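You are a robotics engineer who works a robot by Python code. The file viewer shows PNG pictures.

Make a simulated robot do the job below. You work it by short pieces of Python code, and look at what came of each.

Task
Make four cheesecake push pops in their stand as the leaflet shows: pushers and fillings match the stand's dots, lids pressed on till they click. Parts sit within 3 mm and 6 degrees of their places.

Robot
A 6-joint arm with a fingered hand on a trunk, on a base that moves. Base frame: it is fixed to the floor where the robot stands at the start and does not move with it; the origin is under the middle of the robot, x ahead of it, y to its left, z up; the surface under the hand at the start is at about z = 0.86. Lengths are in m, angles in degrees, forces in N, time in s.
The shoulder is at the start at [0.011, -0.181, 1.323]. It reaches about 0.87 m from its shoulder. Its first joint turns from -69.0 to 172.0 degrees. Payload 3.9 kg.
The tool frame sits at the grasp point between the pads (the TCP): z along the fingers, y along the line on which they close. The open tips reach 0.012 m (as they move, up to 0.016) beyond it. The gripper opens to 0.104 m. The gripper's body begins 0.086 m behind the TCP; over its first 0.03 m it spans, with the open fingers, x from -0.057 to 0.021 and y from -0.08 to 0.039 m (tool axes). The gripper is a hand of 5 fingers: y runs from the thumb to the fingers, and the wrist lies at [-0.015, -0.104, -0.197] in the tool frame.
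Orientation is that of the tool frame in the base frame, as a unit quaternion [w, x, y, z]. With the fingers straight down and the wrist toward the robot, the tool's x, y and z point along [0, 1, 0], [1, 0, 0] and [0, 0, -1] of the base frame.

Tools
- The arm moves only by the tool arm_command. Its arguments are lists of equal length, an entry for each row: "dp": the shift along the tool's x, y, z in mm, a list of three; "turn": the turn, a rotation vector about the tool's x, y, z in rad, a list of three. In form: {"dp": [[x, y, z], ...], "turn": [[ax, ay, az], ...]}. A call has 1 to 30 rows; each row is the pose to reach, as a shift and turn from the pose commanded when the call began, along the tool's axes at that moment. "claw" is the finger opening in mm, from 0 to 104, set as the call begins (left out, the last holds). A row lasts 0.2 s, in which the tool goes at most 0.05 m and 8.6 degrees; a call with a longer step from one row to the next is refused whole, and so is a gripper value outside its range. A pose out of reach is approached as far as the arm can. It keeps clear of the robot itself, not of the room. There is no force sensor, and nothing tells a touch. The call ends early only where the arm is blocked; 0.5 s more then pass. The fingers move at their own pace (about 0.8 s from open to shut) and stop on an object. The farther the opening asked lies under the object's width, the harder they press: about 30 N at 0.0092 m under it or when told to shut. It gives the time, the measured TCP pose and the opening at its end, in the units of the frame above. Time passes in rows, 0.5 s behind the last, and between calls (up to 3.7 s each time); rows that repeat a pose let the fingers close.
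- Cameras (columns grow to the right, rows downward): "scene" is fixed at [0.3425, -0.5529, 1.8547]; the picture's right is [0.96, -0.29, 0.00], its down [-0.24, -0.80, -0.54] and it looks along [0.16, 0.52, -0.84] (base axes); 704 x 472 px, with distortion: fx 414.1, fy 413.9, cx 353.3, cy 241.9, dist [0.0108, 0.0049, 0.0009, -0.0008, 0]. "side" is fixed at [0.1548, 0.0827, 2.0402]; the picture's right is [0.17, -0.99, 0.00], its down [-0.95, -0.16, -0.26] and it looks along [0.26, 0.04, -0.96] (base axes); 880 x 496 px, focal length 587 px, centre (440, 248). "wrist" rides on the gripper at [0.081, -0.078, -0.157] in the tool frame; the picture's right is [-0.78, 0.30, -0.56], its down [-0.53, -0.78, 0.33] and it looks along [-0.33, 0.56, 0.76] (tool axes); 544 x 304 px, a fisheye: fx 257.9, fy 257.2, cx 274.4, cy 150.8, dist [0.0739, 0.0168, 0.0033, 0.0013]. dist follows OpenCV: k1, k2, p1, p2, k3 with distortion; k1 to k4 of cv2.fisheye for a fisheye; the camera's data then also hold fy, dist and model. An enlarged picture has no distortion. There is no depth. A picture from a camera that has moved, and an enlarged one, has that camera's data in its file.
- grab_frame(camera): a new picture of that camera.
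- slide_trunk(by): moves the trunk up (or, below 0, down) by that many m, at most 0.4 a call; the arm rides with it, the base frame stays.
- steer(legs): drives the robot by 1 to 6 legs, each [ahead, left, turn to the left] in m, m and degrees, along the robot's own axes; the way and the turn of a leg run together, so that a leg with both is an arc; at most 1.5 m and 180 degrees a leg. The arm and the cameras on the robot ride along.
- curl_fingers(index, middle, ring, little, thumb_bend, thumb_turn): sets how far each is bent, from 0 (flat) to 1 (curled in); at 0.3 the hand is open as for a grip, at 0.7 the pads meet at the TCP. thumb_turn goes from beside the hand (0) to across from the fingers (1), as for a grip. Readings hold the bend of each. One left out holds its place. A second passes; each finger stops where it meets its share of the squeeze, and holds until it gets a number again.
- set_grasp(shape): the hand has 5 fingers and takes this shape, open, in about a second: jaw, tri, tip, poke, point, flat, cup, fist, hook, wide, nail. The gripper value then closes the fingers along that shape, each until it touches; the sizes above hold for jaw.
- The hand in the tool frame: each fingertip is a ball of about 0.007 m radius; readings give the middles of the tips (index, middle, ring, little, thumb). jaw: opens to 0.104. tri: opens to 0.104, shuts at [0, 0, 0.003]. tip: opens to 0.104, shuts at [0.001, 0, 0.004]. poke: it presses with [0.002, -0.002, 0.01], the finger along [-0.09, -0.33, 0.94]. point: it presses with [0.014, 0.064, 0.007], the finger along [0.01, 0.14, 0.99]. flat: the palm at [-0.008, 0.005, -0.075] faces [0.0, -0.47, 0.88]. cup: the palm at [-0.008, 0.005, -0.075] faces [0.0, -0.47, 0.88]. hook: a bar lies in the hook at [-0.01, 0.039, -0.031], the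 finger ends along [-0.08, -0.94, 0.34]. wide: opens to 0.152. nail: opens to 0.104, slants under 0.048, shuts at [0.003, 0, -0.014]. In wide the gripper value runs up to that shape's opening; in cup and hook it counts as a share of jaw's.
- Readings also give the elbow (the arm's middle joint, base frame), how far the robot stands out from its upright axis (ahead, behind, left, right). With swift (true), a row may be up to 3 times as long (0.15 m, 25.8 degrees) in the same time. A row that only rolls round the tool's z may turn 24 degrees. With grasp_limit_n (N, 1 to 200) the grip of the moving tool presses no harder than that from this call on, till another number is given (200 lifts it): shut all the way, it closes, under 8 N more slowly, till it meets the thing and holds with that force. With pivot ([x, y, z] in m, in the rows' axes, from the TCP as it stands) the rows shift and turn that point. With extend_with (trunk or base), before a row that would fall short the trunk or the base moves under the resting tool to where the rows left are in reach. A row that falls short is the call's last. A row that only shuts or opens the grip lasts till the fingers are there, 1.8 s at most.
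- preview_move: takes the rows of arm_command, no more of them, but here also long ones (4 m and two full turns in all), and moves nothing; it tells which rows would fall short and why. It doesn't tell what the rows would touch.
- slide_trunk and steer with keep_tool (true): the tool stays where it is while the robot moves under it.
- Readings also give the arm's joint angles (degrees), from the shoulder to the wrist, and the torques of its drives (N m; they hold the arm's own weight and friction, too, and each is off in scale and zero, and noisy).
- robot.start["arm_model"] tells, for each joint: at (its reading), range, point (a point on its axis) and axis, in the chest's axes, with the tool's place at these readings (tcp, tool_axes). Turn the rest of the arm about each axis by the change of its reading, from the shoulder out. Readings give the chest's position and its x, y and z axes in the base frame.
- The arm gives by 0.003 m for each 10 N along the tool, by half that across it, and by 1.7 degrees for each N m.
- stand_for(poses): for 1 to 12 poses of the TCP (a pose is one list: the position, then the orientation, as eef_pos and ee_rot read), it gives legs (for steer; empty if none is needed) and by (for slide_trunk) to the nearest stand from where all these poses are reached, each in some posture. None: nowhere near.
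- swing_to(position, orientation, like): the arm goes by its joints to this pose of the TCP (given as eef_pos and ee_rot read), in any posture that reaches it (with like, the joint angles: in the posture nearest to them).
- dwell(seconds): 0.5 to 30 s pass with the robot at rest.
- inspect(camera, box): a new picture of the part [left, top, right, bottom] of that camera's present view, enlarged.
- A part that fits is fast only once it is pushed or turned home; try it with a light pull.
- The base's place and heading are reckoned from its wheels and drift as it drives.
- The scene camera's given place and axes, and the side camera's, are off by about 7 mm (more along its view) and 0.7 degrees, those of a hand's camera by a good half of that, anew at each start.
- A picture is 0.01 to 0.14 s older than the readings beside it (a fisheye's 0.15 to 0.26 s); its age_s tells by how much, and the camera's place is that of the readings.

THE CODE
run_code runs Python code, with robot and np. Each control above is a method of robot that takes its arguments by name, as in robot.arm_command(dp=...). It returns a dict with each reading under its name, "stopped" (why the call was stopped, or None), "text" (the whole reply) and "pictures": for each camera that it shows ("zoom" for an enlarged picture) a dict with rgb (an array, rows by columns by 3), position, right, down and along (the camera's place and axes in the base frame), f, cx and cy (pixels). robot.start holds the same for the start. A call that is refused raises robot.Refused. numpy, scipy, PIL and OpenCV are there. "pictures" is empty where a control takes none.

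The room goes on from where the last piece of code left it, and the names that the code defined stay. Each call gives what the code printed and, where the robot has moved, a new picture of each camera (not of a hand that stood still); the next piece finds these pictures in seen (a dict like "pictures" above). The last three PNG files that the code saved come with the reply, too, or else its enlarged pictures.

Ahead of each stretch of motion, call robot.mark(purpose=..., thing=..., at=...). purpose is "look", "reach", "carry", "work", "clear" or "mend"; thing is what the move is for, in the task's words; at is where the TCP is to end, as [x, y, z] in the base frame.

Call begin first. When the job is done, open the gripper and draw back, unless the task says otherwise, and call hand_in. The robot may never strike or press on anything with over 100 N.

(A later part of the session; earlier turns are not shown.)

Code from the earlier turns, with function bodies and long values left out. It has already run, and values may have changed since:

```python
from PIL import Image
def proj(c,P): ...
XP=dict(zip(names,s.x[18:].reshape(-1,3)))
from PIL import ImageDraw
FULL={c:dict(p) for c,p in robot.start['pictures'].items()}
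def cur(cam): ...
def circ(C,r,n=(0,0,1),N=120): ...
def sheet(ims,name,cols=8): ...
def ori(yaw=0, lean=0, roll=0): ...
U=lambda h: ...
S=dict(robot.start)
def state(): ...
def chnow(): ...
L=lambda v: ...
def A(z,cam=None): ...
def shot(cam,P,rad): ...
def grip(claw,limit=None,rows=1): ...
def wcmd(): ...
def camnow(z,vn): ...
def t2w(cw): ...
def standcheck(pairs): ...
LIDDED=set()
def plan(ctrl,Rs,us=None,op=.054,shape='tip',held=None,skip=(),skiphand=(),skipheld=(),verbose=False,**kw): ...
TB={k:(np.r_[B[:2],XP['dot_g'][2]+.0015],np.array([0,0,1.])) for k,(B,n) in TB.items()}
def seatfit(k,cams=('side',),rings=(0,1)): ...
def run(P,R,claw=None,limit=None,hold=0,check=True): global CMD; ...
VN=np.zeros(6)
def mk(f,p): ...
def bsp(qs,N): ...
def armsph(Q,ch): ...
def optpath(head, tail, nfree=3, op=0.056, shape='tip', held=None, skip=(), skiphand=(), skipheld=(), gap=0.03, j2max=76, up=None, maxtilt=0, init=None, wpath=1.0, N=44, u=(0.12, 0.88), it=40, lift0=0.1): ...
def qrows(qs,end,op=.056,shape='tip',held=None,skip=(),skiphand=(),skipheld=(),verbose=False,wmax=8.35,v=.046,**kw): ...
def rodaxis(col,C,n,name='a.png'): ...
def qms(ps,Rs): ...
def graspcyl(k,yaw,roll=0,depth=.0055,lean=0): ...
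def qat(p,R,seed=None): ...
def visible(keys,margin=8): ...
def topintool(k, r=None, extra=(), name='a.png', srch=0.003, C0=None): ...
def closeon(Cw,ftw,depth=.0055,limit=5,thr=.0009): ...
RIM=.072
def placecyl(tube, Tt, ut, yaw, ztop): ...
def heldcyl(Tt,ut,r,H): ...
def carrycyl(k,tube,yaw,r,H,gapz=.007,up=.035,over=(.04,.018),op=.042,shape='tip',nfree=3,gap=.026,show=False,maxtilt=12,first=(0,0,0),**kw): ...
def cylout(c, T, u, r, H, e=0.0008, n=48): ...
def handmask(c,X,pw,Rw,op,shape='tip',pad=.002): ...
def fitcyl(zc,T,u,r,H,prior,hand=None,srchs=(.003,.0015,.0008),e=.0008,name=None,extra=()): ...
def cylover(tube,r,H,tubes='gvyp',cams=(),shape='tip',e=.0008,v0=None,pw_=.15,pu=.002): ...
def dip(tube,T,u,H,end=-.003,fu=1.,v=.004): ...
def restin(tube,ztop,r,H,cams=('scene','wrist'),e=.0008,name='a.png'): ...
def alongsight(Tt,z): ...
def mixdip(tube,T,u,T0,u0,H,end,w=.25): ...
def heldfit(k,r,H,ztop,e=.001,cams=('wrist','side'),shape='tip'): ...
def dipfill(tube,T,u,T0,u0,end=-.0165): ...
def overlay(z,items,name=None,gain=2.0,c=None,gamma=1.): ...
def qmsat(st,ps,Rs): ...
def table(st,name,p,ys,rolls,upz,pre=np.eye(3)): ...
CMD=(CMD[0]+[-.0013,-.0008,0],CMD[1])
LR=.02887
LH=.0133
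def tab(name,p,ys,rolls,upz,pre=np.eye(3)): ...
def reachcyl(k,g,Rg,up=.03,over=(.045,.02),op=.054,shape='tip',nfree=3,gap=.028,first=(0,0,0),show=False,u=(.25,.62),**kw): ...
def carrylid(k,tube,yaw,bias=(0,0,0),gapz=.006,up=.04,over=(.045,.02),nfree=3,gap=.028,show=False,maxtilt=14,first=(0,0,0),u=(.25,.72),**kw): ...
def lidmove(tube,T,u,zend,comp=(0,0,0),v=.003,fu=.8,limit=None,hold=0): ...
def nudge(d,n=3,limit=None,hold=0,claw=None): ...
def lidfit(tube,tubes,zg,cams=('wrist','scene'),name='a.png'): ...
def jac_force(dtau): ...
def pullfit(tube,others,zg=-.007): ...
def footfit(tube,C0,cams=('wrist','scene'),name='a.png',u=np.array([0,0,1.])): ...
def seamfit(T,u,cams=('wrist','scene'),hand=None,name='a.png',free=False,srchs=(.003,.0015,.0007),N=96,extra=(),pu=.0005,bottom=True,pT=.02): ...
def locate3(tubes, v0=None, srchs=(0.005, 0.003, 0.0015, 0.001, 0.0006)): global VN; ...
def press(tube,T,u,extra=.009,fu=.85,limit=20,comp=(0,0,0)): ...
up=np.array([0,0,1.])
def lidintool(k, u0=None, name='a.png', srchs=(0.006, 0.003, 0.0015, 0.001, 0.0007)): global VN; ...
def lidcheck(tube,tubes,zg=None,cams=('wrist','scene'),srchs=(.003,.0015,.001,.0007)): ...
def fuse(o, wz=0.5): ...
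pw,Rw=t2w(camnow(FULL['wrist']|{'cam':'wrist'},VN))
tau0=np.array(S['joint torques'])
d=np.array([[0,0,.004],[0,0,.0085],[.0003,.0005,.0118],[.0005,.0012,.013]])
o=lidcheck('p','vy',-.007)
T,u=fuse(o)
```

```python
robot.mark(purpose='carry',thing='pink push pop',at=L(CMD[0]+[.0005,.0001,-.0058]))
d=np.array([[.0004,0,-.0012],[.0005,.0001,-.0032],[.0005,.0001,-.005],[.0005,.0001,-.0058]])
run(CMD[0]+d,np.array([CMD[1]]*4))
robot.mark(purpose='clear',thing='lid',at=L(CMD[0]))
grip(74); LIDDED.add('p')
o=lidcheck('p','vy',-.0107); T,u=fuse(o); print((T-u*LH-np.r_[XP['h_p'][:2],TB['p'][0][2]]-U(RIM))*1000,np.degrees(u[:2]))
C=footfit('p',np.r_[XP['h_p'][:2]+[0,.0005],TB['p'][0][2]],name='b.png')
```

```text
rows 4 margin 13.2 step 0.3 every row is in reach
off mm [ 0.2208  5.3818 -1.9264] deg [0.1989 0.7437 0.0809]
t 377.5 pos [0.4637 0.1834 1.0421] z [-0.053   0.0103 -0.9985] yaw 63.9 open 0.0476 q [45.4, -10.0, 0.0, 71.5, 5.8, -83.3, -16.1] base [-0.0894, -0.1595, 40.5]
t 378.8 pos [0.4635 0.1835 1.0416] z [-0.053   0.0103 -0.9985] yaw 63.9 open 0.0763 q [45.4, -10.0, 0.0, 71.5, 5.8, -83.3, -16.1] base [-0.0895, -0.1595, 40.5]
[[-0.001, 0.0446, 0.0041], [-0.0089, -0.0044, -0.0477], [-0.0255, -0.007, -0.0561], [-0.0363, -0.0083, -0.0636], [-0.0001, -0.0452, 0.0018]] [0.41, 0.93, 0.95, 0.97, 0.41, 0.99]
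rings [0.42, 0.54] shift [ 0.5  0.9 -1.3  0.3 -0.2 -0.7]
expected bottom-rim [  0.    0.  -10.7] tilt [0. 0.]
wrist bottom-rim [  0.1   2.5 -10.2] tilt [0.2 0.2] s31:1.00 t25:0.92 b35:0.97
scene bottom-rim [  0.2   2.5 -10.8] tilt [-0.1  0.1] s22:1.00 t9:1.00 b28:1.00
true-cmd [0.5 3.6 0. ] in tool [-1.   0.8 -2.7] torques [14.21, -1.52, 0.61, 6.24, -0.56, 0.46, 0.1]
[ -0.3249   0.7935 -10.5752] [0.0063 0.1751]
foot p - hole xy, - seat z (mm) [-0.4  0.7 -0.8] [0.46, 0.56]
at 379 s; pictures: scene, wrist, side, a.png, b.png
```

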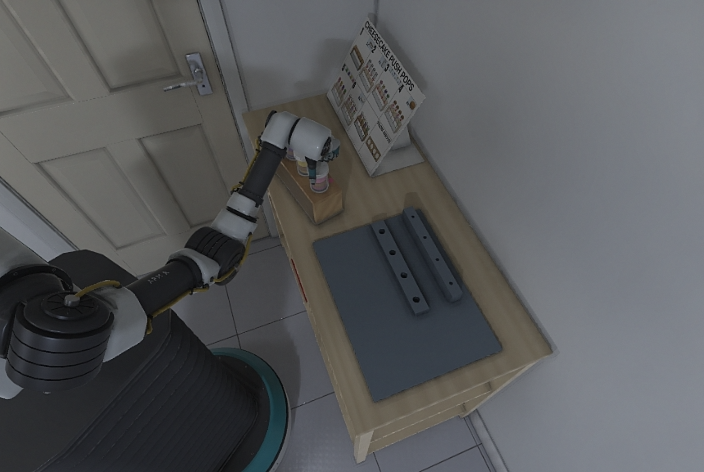

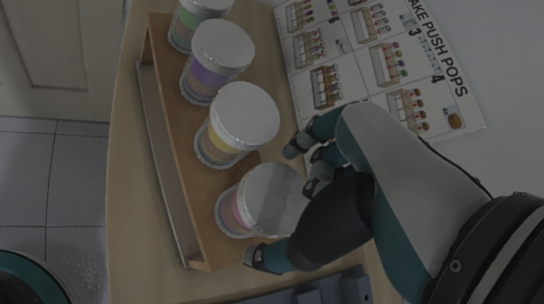

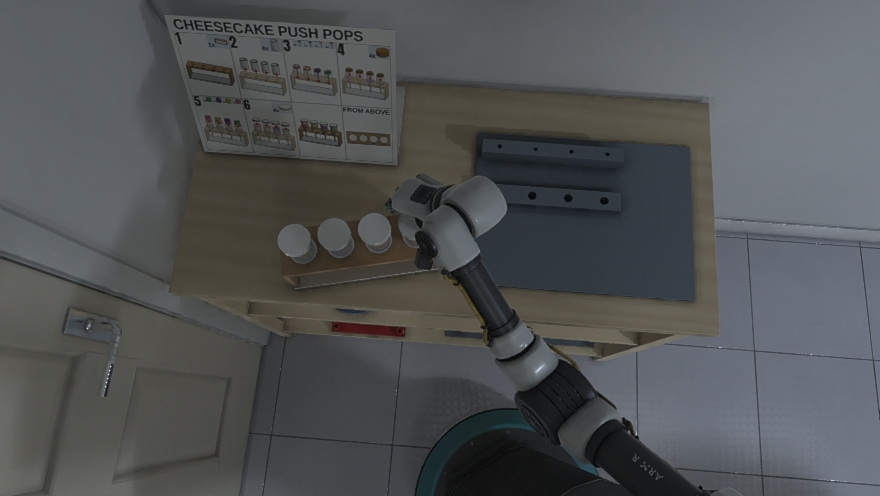

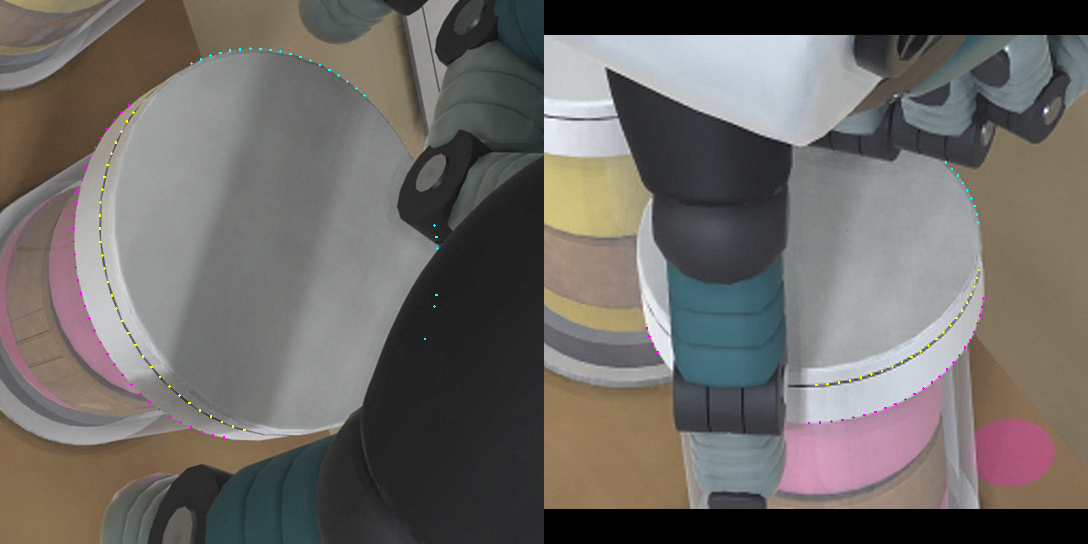

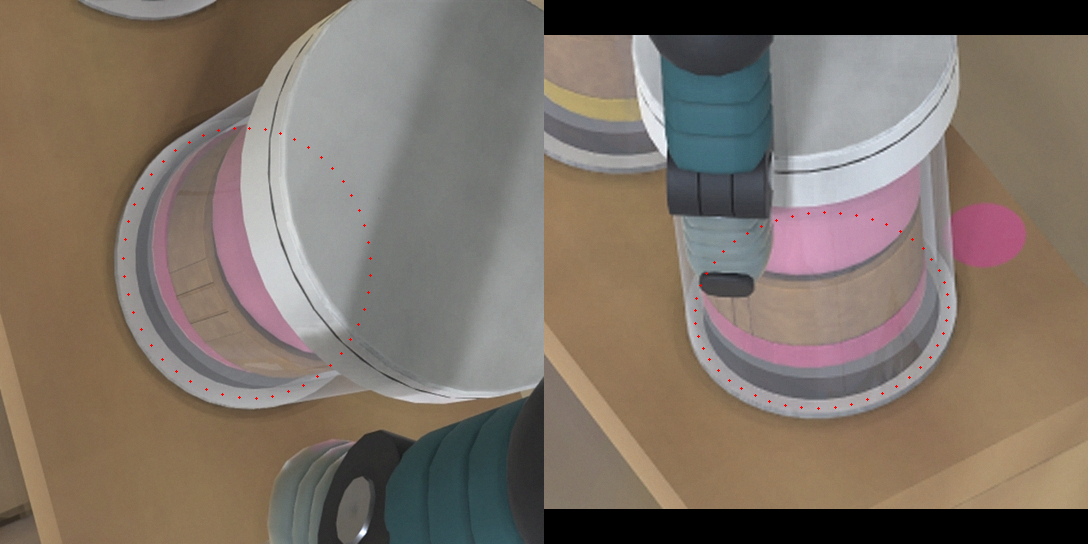

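```python
TB['p']=(np.r_[XP['h_p'][:2]+[-.0004,.0007],TB['p'][0][2]],np.array([0,0,1.]))
a,R0=wcmd(); e=np.array([.45,.02,1.115]); Re=ori(45,0,8); ch=chnow(); print(qms([e],[Re]))
P,R=plan([a+U(.035),a+U(.065)+[0,-.01,0],(a+e)/2+U(.035),e],[Re],us=(.25,1),op=.076,v=.035,v0=.008,v1=.006)
robot.mark(purpose='clear',thing='push pops',at=L(P[-1]))
run(P,R)
cur('wrist');cur('side');cur('scene')
for k in 'gvyp':
    seatfit(k,cams=('side',),rings=(0,))
    T,u,inl,_=seamfit(TB[k][0]+U(RIM+LH-.0107),up,('scene','side'),None,name=None,pu=.0001,srchs=(.002,.001,.0007))
    print('   lid',k,'off hole axis / depth',np.round((T-u*LH-np.r_[XP['h_'+k][:2],TB[k][0][2]]-U(RIM))*1000,1),'tilt',np.round(np.degrees(u[:2]),1),inl)
mid=(TB['g'][0]+TB['p'][0])/2+U(.01)
for cam,nm in (('scene','a.png'),('side','b.png'),('wrist','c.png')):
    z=shot(cam,mid,.16)
    if z is not None: overlay(z,[],gain=1.8).save(nm)
```

```text
(array([[  31.4198,    5.6706,    0.    ,  112.1999,   15.1544, -106.0238,    6.4188]]), array([8.9762]))
rows 13 margin 9.0 step 8.1 end [  31.    6.  112.   15. -106.    6.]
  clear [(5, 'hand', 'tube p', 'row 0', 'sph 0'), (14, 'hand', 'tube y', 'row 0', 'sph 0'), (71, 'hand', 'stand', 'row 0', 'sph 0'), (79, 'hand', 'tube v', 'row 0', 'sph 1')]
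rows 13 margin 9.0 step 8.1 every row is in reach
off mm [ 1.3756  4.2339 -2.1   ] deg [-0.1283  0.4989  0.1539]
t 381.7 pos [0.4515 0.0228 1.1129] z [-0.107   0.0962 -0.9896] yaw 45.0 open 0.0762 q [32.5, 4.5, 0.0, 110.8, 14.1, -106.4, 5.8] base [-0.0895, -0.1595, 40.5]
tube g off hole mm [-0.942  -0.8426] [0.54]
   lid g off hole axis / depth [ -0.8  -0.8 -10.8] tilt [0.  0.1] s41:1.00 t47:1.00 b45:0.96 s32:1.00 t48:1.00 b42:0.95
tube v off hole mm [-0.1642  0.85  ] [0.51]
   lid v off hole axis / depth [ -0.    1.  -10.7] tilt [0.  0.1] s40:1.00 t48:1.00 b44:0.98 s26:1.00 t48:1.00 b41:0.98
tube y off hole mm [-0.6784  0.7121] [0.47]
   lid y off hole axis / depth [ -0.6   0.6 -10.7] tilt [-0.   0.1] s7:1.00 t47:1.00 b7:0.86 s25:1.00 t48:1.00 b41:0.98
tube p off hole mm [-0.5788  0.8066] [0.51]
   lid p off hole axis / depth [-2.1  0.4 -5.7] tilt [ 1.  -0.2] s0:0.00 t10:0.60 b0:0.00 s29:1.00 t48:1.00 b40:0.97
at 382 s; pictures: scene, wrist, side, a.png, b.png, c.png
```

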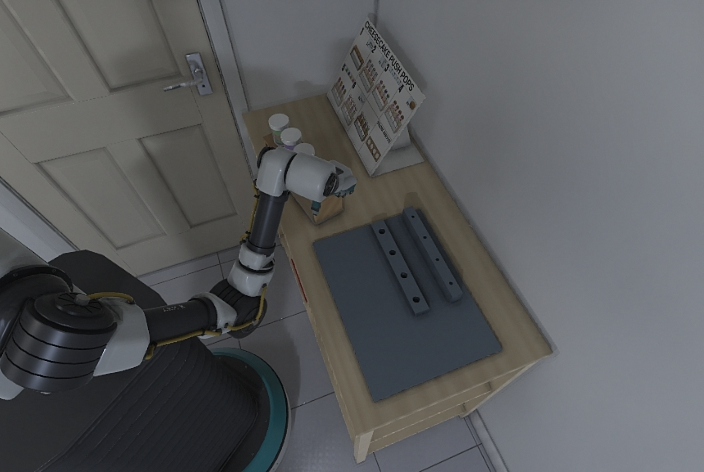

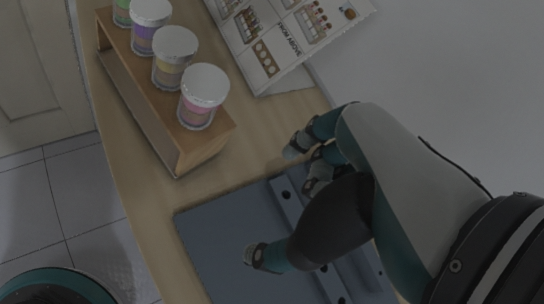

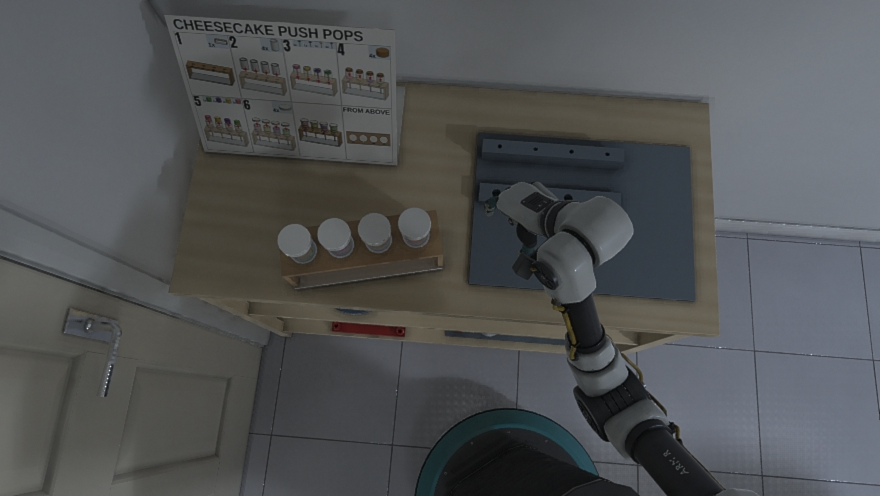

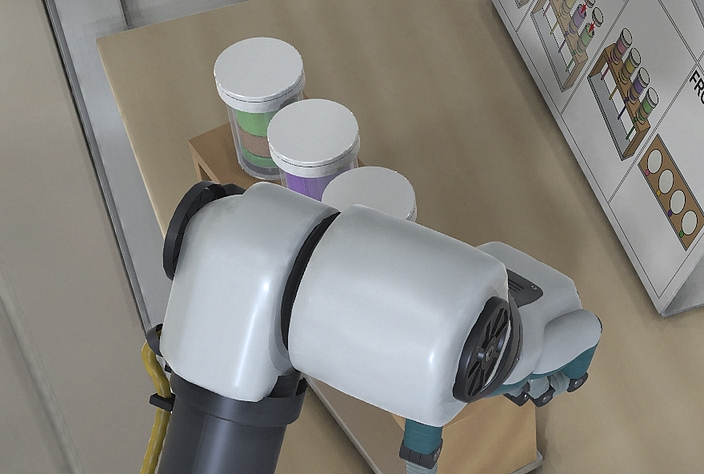

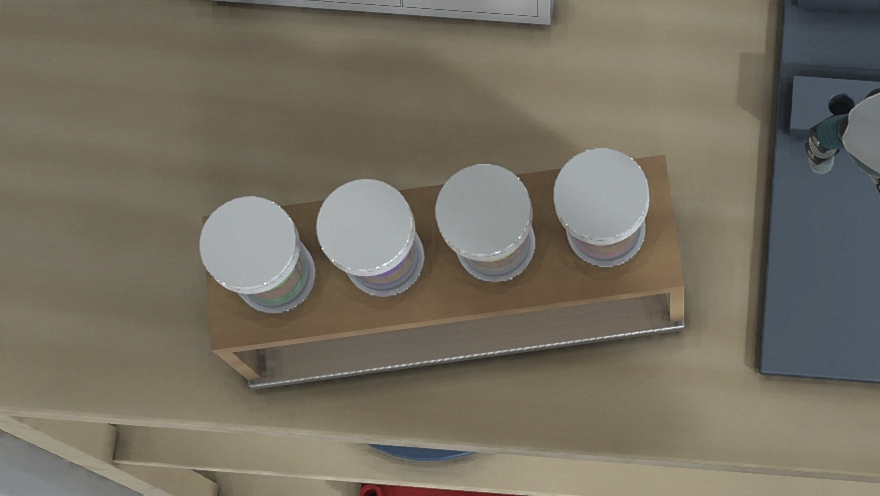

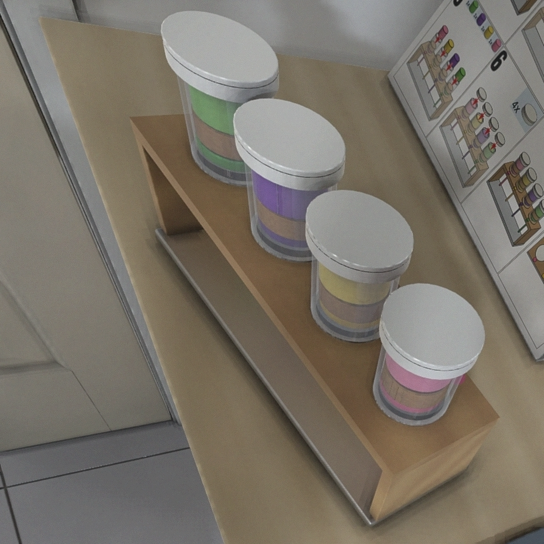

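```python
cw=locate3('gvyp'); pw,Rw=t2w(cw); hand=(pw,Rw,S['opening'],'tip')
for k in 'yp':
    T,u,inl,_=seamfit(TB[k][0]+U(RIM+LH-.0107),up,('wrist','side'),hand,name=None,pu=.0001,srchs=(.002,.001,.0007))
    print('lid',k,'off hole axis / depth',np.round((T-u*LH-np.r_[XP['h_'+k][:2],TB[k][0][2]]-U(RIM))*1000,1),'tilt',np.round(np.degrees(u[:2]),1),inl)
ims=[]
for k in 'gvyp':
    B=np.r_[XP['h_'+k][:2],TB[k][0][2]]
    z=shot('wrist',B+U(.035),.055); c=A(z); im=overlay(z,[],gain=2.2,c=c); d=ImageDraw.Draw(im)
    for zz,col in ((.0145,(0,255,255)),(.0323,(255,255,0))):
        X=circ(B+U(zz),.021,(0,0,1),60); n=X-(B+U(zz)); vis=((c['position']-X)*n).sum(1)>0
        for p in proj(c,X)[vis]: d.ellipse([p[0]-.8,p[1]-.8,p[0]+.8,p[1]+.8],fill=col)
    w,hh=im.size; ims.append(im.crop((w//2-272,hh//2-272,w//2+272,hh//2+272)))
sheet(ims,'a.png',2)
```

```text
rings [0.33, 0.39, 0.4, 0.51] shift [ 1.  -0.4  0.1  0.3  0.1  1.7]
lid y off hole axis / depth [ -0.7   0.6 -10.2] tilt [-0.1 -0. ] s38:1.00 t50:1.00 b41:0.98 s26:1.00 t47:1.00 b41:0.98
lid p off hole axis / depth [ -0.5   0.8 -10.3] tilt [-0.  0.] s37:1.00 t51:1.00 b41:1.00 s28:1.00 t48:1.00 b40:0.97
at 382 s; pictures: a.png
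```

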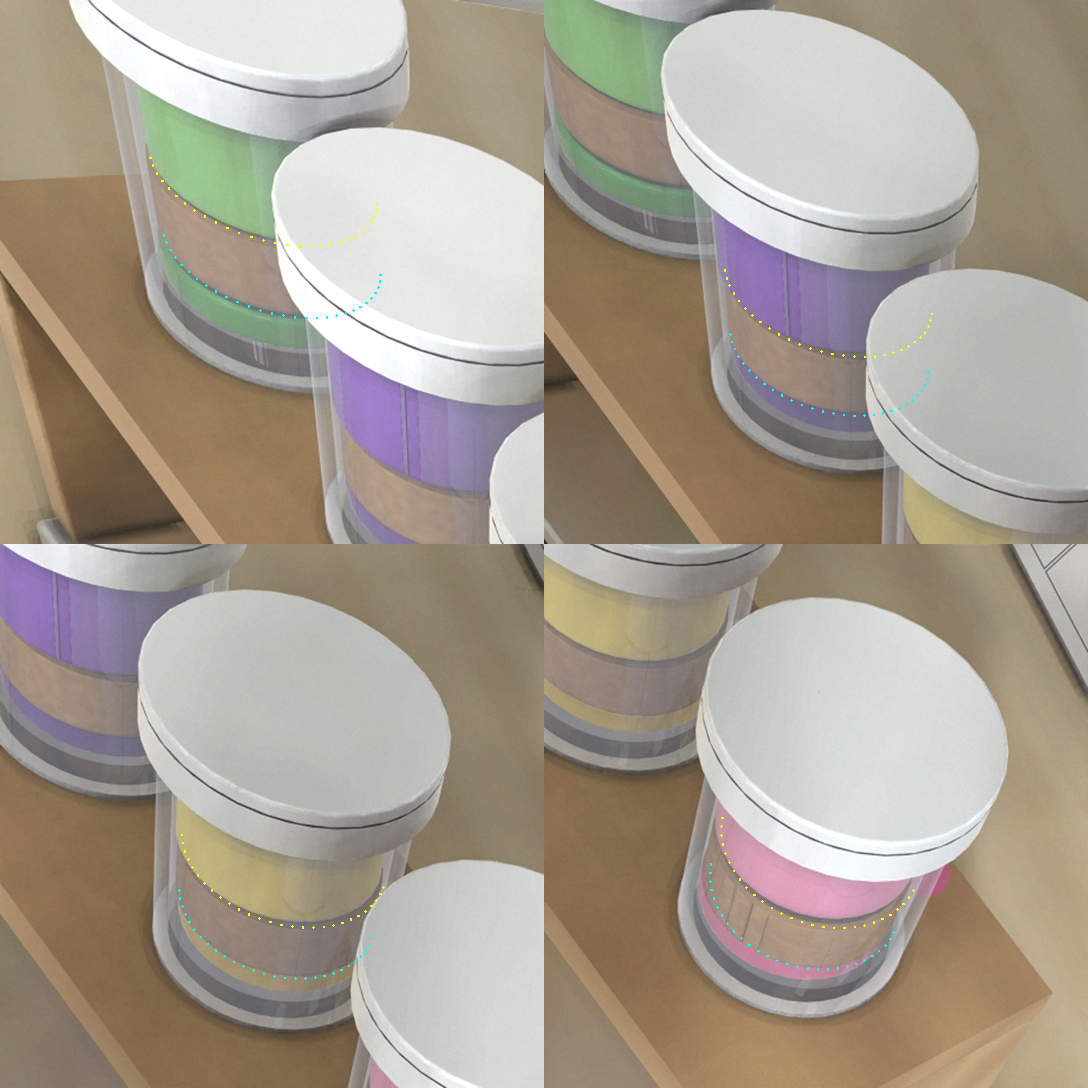

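```python
ims=[]
for k in 'p':
    B=np.r_[XP['h_'+k][:2],TB[k][0][2]]
    for cam in ('wrist','side'):
        z=shot(cam,B+U(.015),.033); c=A(z); im=overlay(z,[],gain=2.4,c=c); d=ImageDraw.Draw(im)
        for zz,col in ((.0145,(0,255,255)),(.0323,(255,255,0)),(.0085,(0,0,255))):
            X=circ(B+U(zz),.021,(0,0,1),90); n=X-(B+U(zz)); vis=((c['position']-X)*n).sum(1)>-.001
            for p in proj(c,X)[vis]: d.ellipse([p[0]-.8,p[1]-.8,p[0]+.8,p[1]+.8],fill=col)
        w,hh=im.size; ims.append(im.crop((w//2-272,hh//2-272,w//2+272,hh//2+272)).resize((760,760),Image.LANCZOS)); print(cam,c['f']/((B-c['position'])@c['along'])/1000*760/544,'px/mm; right',np.round(c['right'],2),'down',np.round(c['down'],2))
sheet(ims,'a.png',2)
ims=[]
for k in 'gvy':
    B=np.r_[XP['h_'+k][:2],TB[k][0][2]]
    z=shot('side',B+U(.015),.033); c=A(z); im=overlay(z,[],gain=2.4,c=c); d=ImageDraw.Draw(im)
    for zz,col in ((.0145,(0,255,255)),(.0323,(255,255,0)),(.0085,(0,0,255))):
        X=circ(B+U(zz),.021,(0,0,1),90); n=X-(B+U(zz)); vis=((c['position']-X)*n).sum(1)>-.001
        for p in proj(c,X)[vis]: d.ellipse([p[0]-.8,p[1]-.8,p[0]+.8,p[1]+.8],fill=col)
    w,hh=im.size; ims.append(im.crop((w//2-272,hh//2-272,w//2+272,hh//2+272)))
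sheet(ims,'b.png',3)
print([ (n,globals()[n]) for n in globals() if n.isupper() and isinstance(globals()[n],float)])
```

```text
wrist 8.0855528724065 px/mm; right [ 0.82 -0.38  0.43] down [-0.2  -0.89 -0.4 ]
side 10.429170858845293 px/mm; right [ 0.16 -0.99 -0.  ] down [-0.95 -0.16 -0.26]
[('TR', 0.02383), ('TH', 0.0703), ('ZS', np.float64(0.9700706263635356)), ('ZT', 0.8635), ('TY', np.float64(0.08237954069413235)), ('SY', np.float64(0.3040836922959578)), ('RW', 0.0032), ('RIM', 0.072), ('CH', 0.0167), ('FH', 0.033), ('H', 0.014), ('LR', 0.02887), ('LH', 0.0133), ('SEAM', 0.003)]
at 382 s; pictures: a.png, b.png
```

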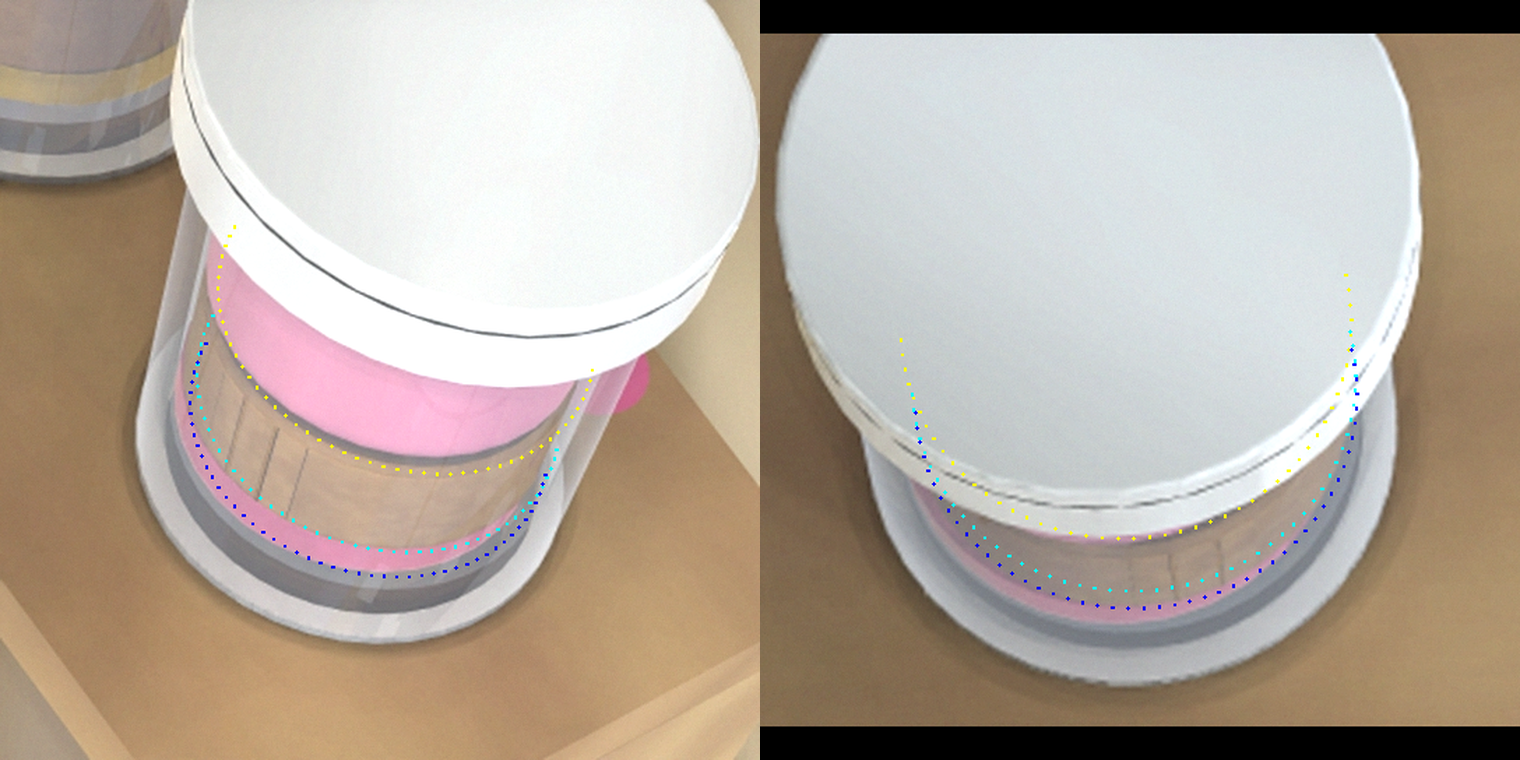

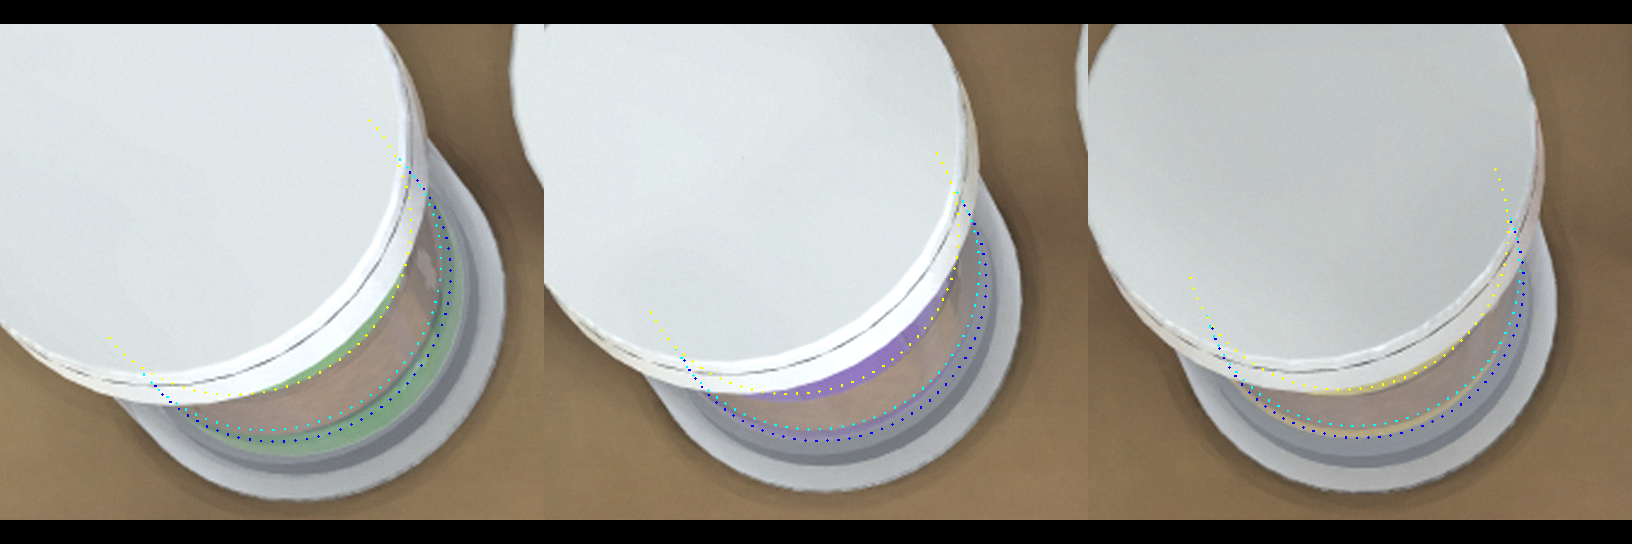

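```python
o=standcheck([('side','rs1'),('side','rs4'),('scene','rb1'),('scene','rb4'),('scene','rs1')])
ims=[]
for k in 'gvyp':
    if 'dot_'+k in XP:
        print(k,'dot - hole',np.round((XP['dot_'+k]-XP['h_'+k])*1000,1))
z=shot('side',(XP['h_g']+XP['h_p'])/2,.17); c=A(z)
overlay(z,[('circ',np.r_[XP['h_'+k][:2],TB[k][0][2]+RIM+.0026],LR) for k in 'gvyp'],gain=1.8,c=c).save('a.png'); state()
```

```text
side rs1 [0.   0.01 0.  ] 1.0
side rs4 [-0.02  0.01  0.  ] 1.0
scene rb1 [0.01 0.02 0.  ] 1.0
scene rb4 [0.04 0.04 0.  ] 1.0
scene rs1 [0.05 0.02 0.  ] 1.0
g dot - hole [33.8 10.6  1.2]
v dot - hole [33.8 10.6  1.2]
y dot - hole [33.8 10.6  1.2]
p dot - hole [33.8 10.6  1.2]
t 381.7 pos [0.4515 0.0228 1.1129] z [-0.107   0.0962 -0.9896] yaw 45.0 open 0.0762 q [32.5, 4.5, 0.0, 110.8, 14.1, -106.4, 5.8] base [-0.0895, -0.1595, 40.5]
at 382 s; pictures: a.png
```

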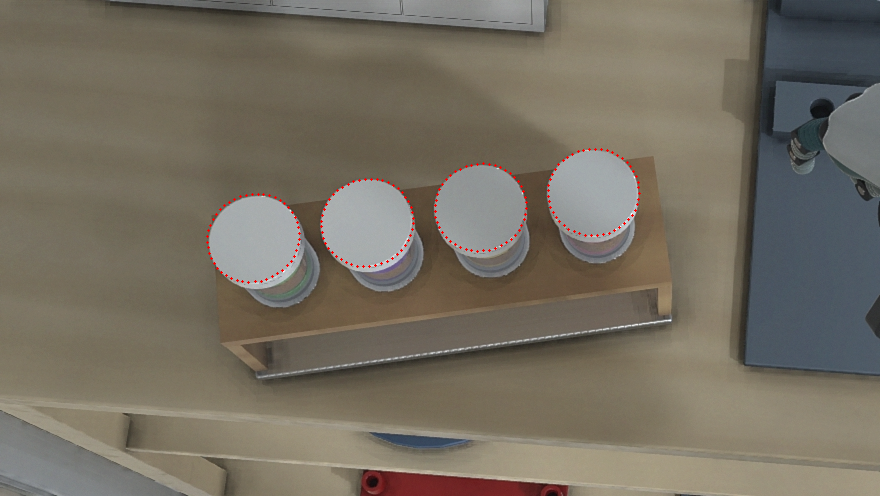

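Request:
hand_in()

```text
Handed in.
```

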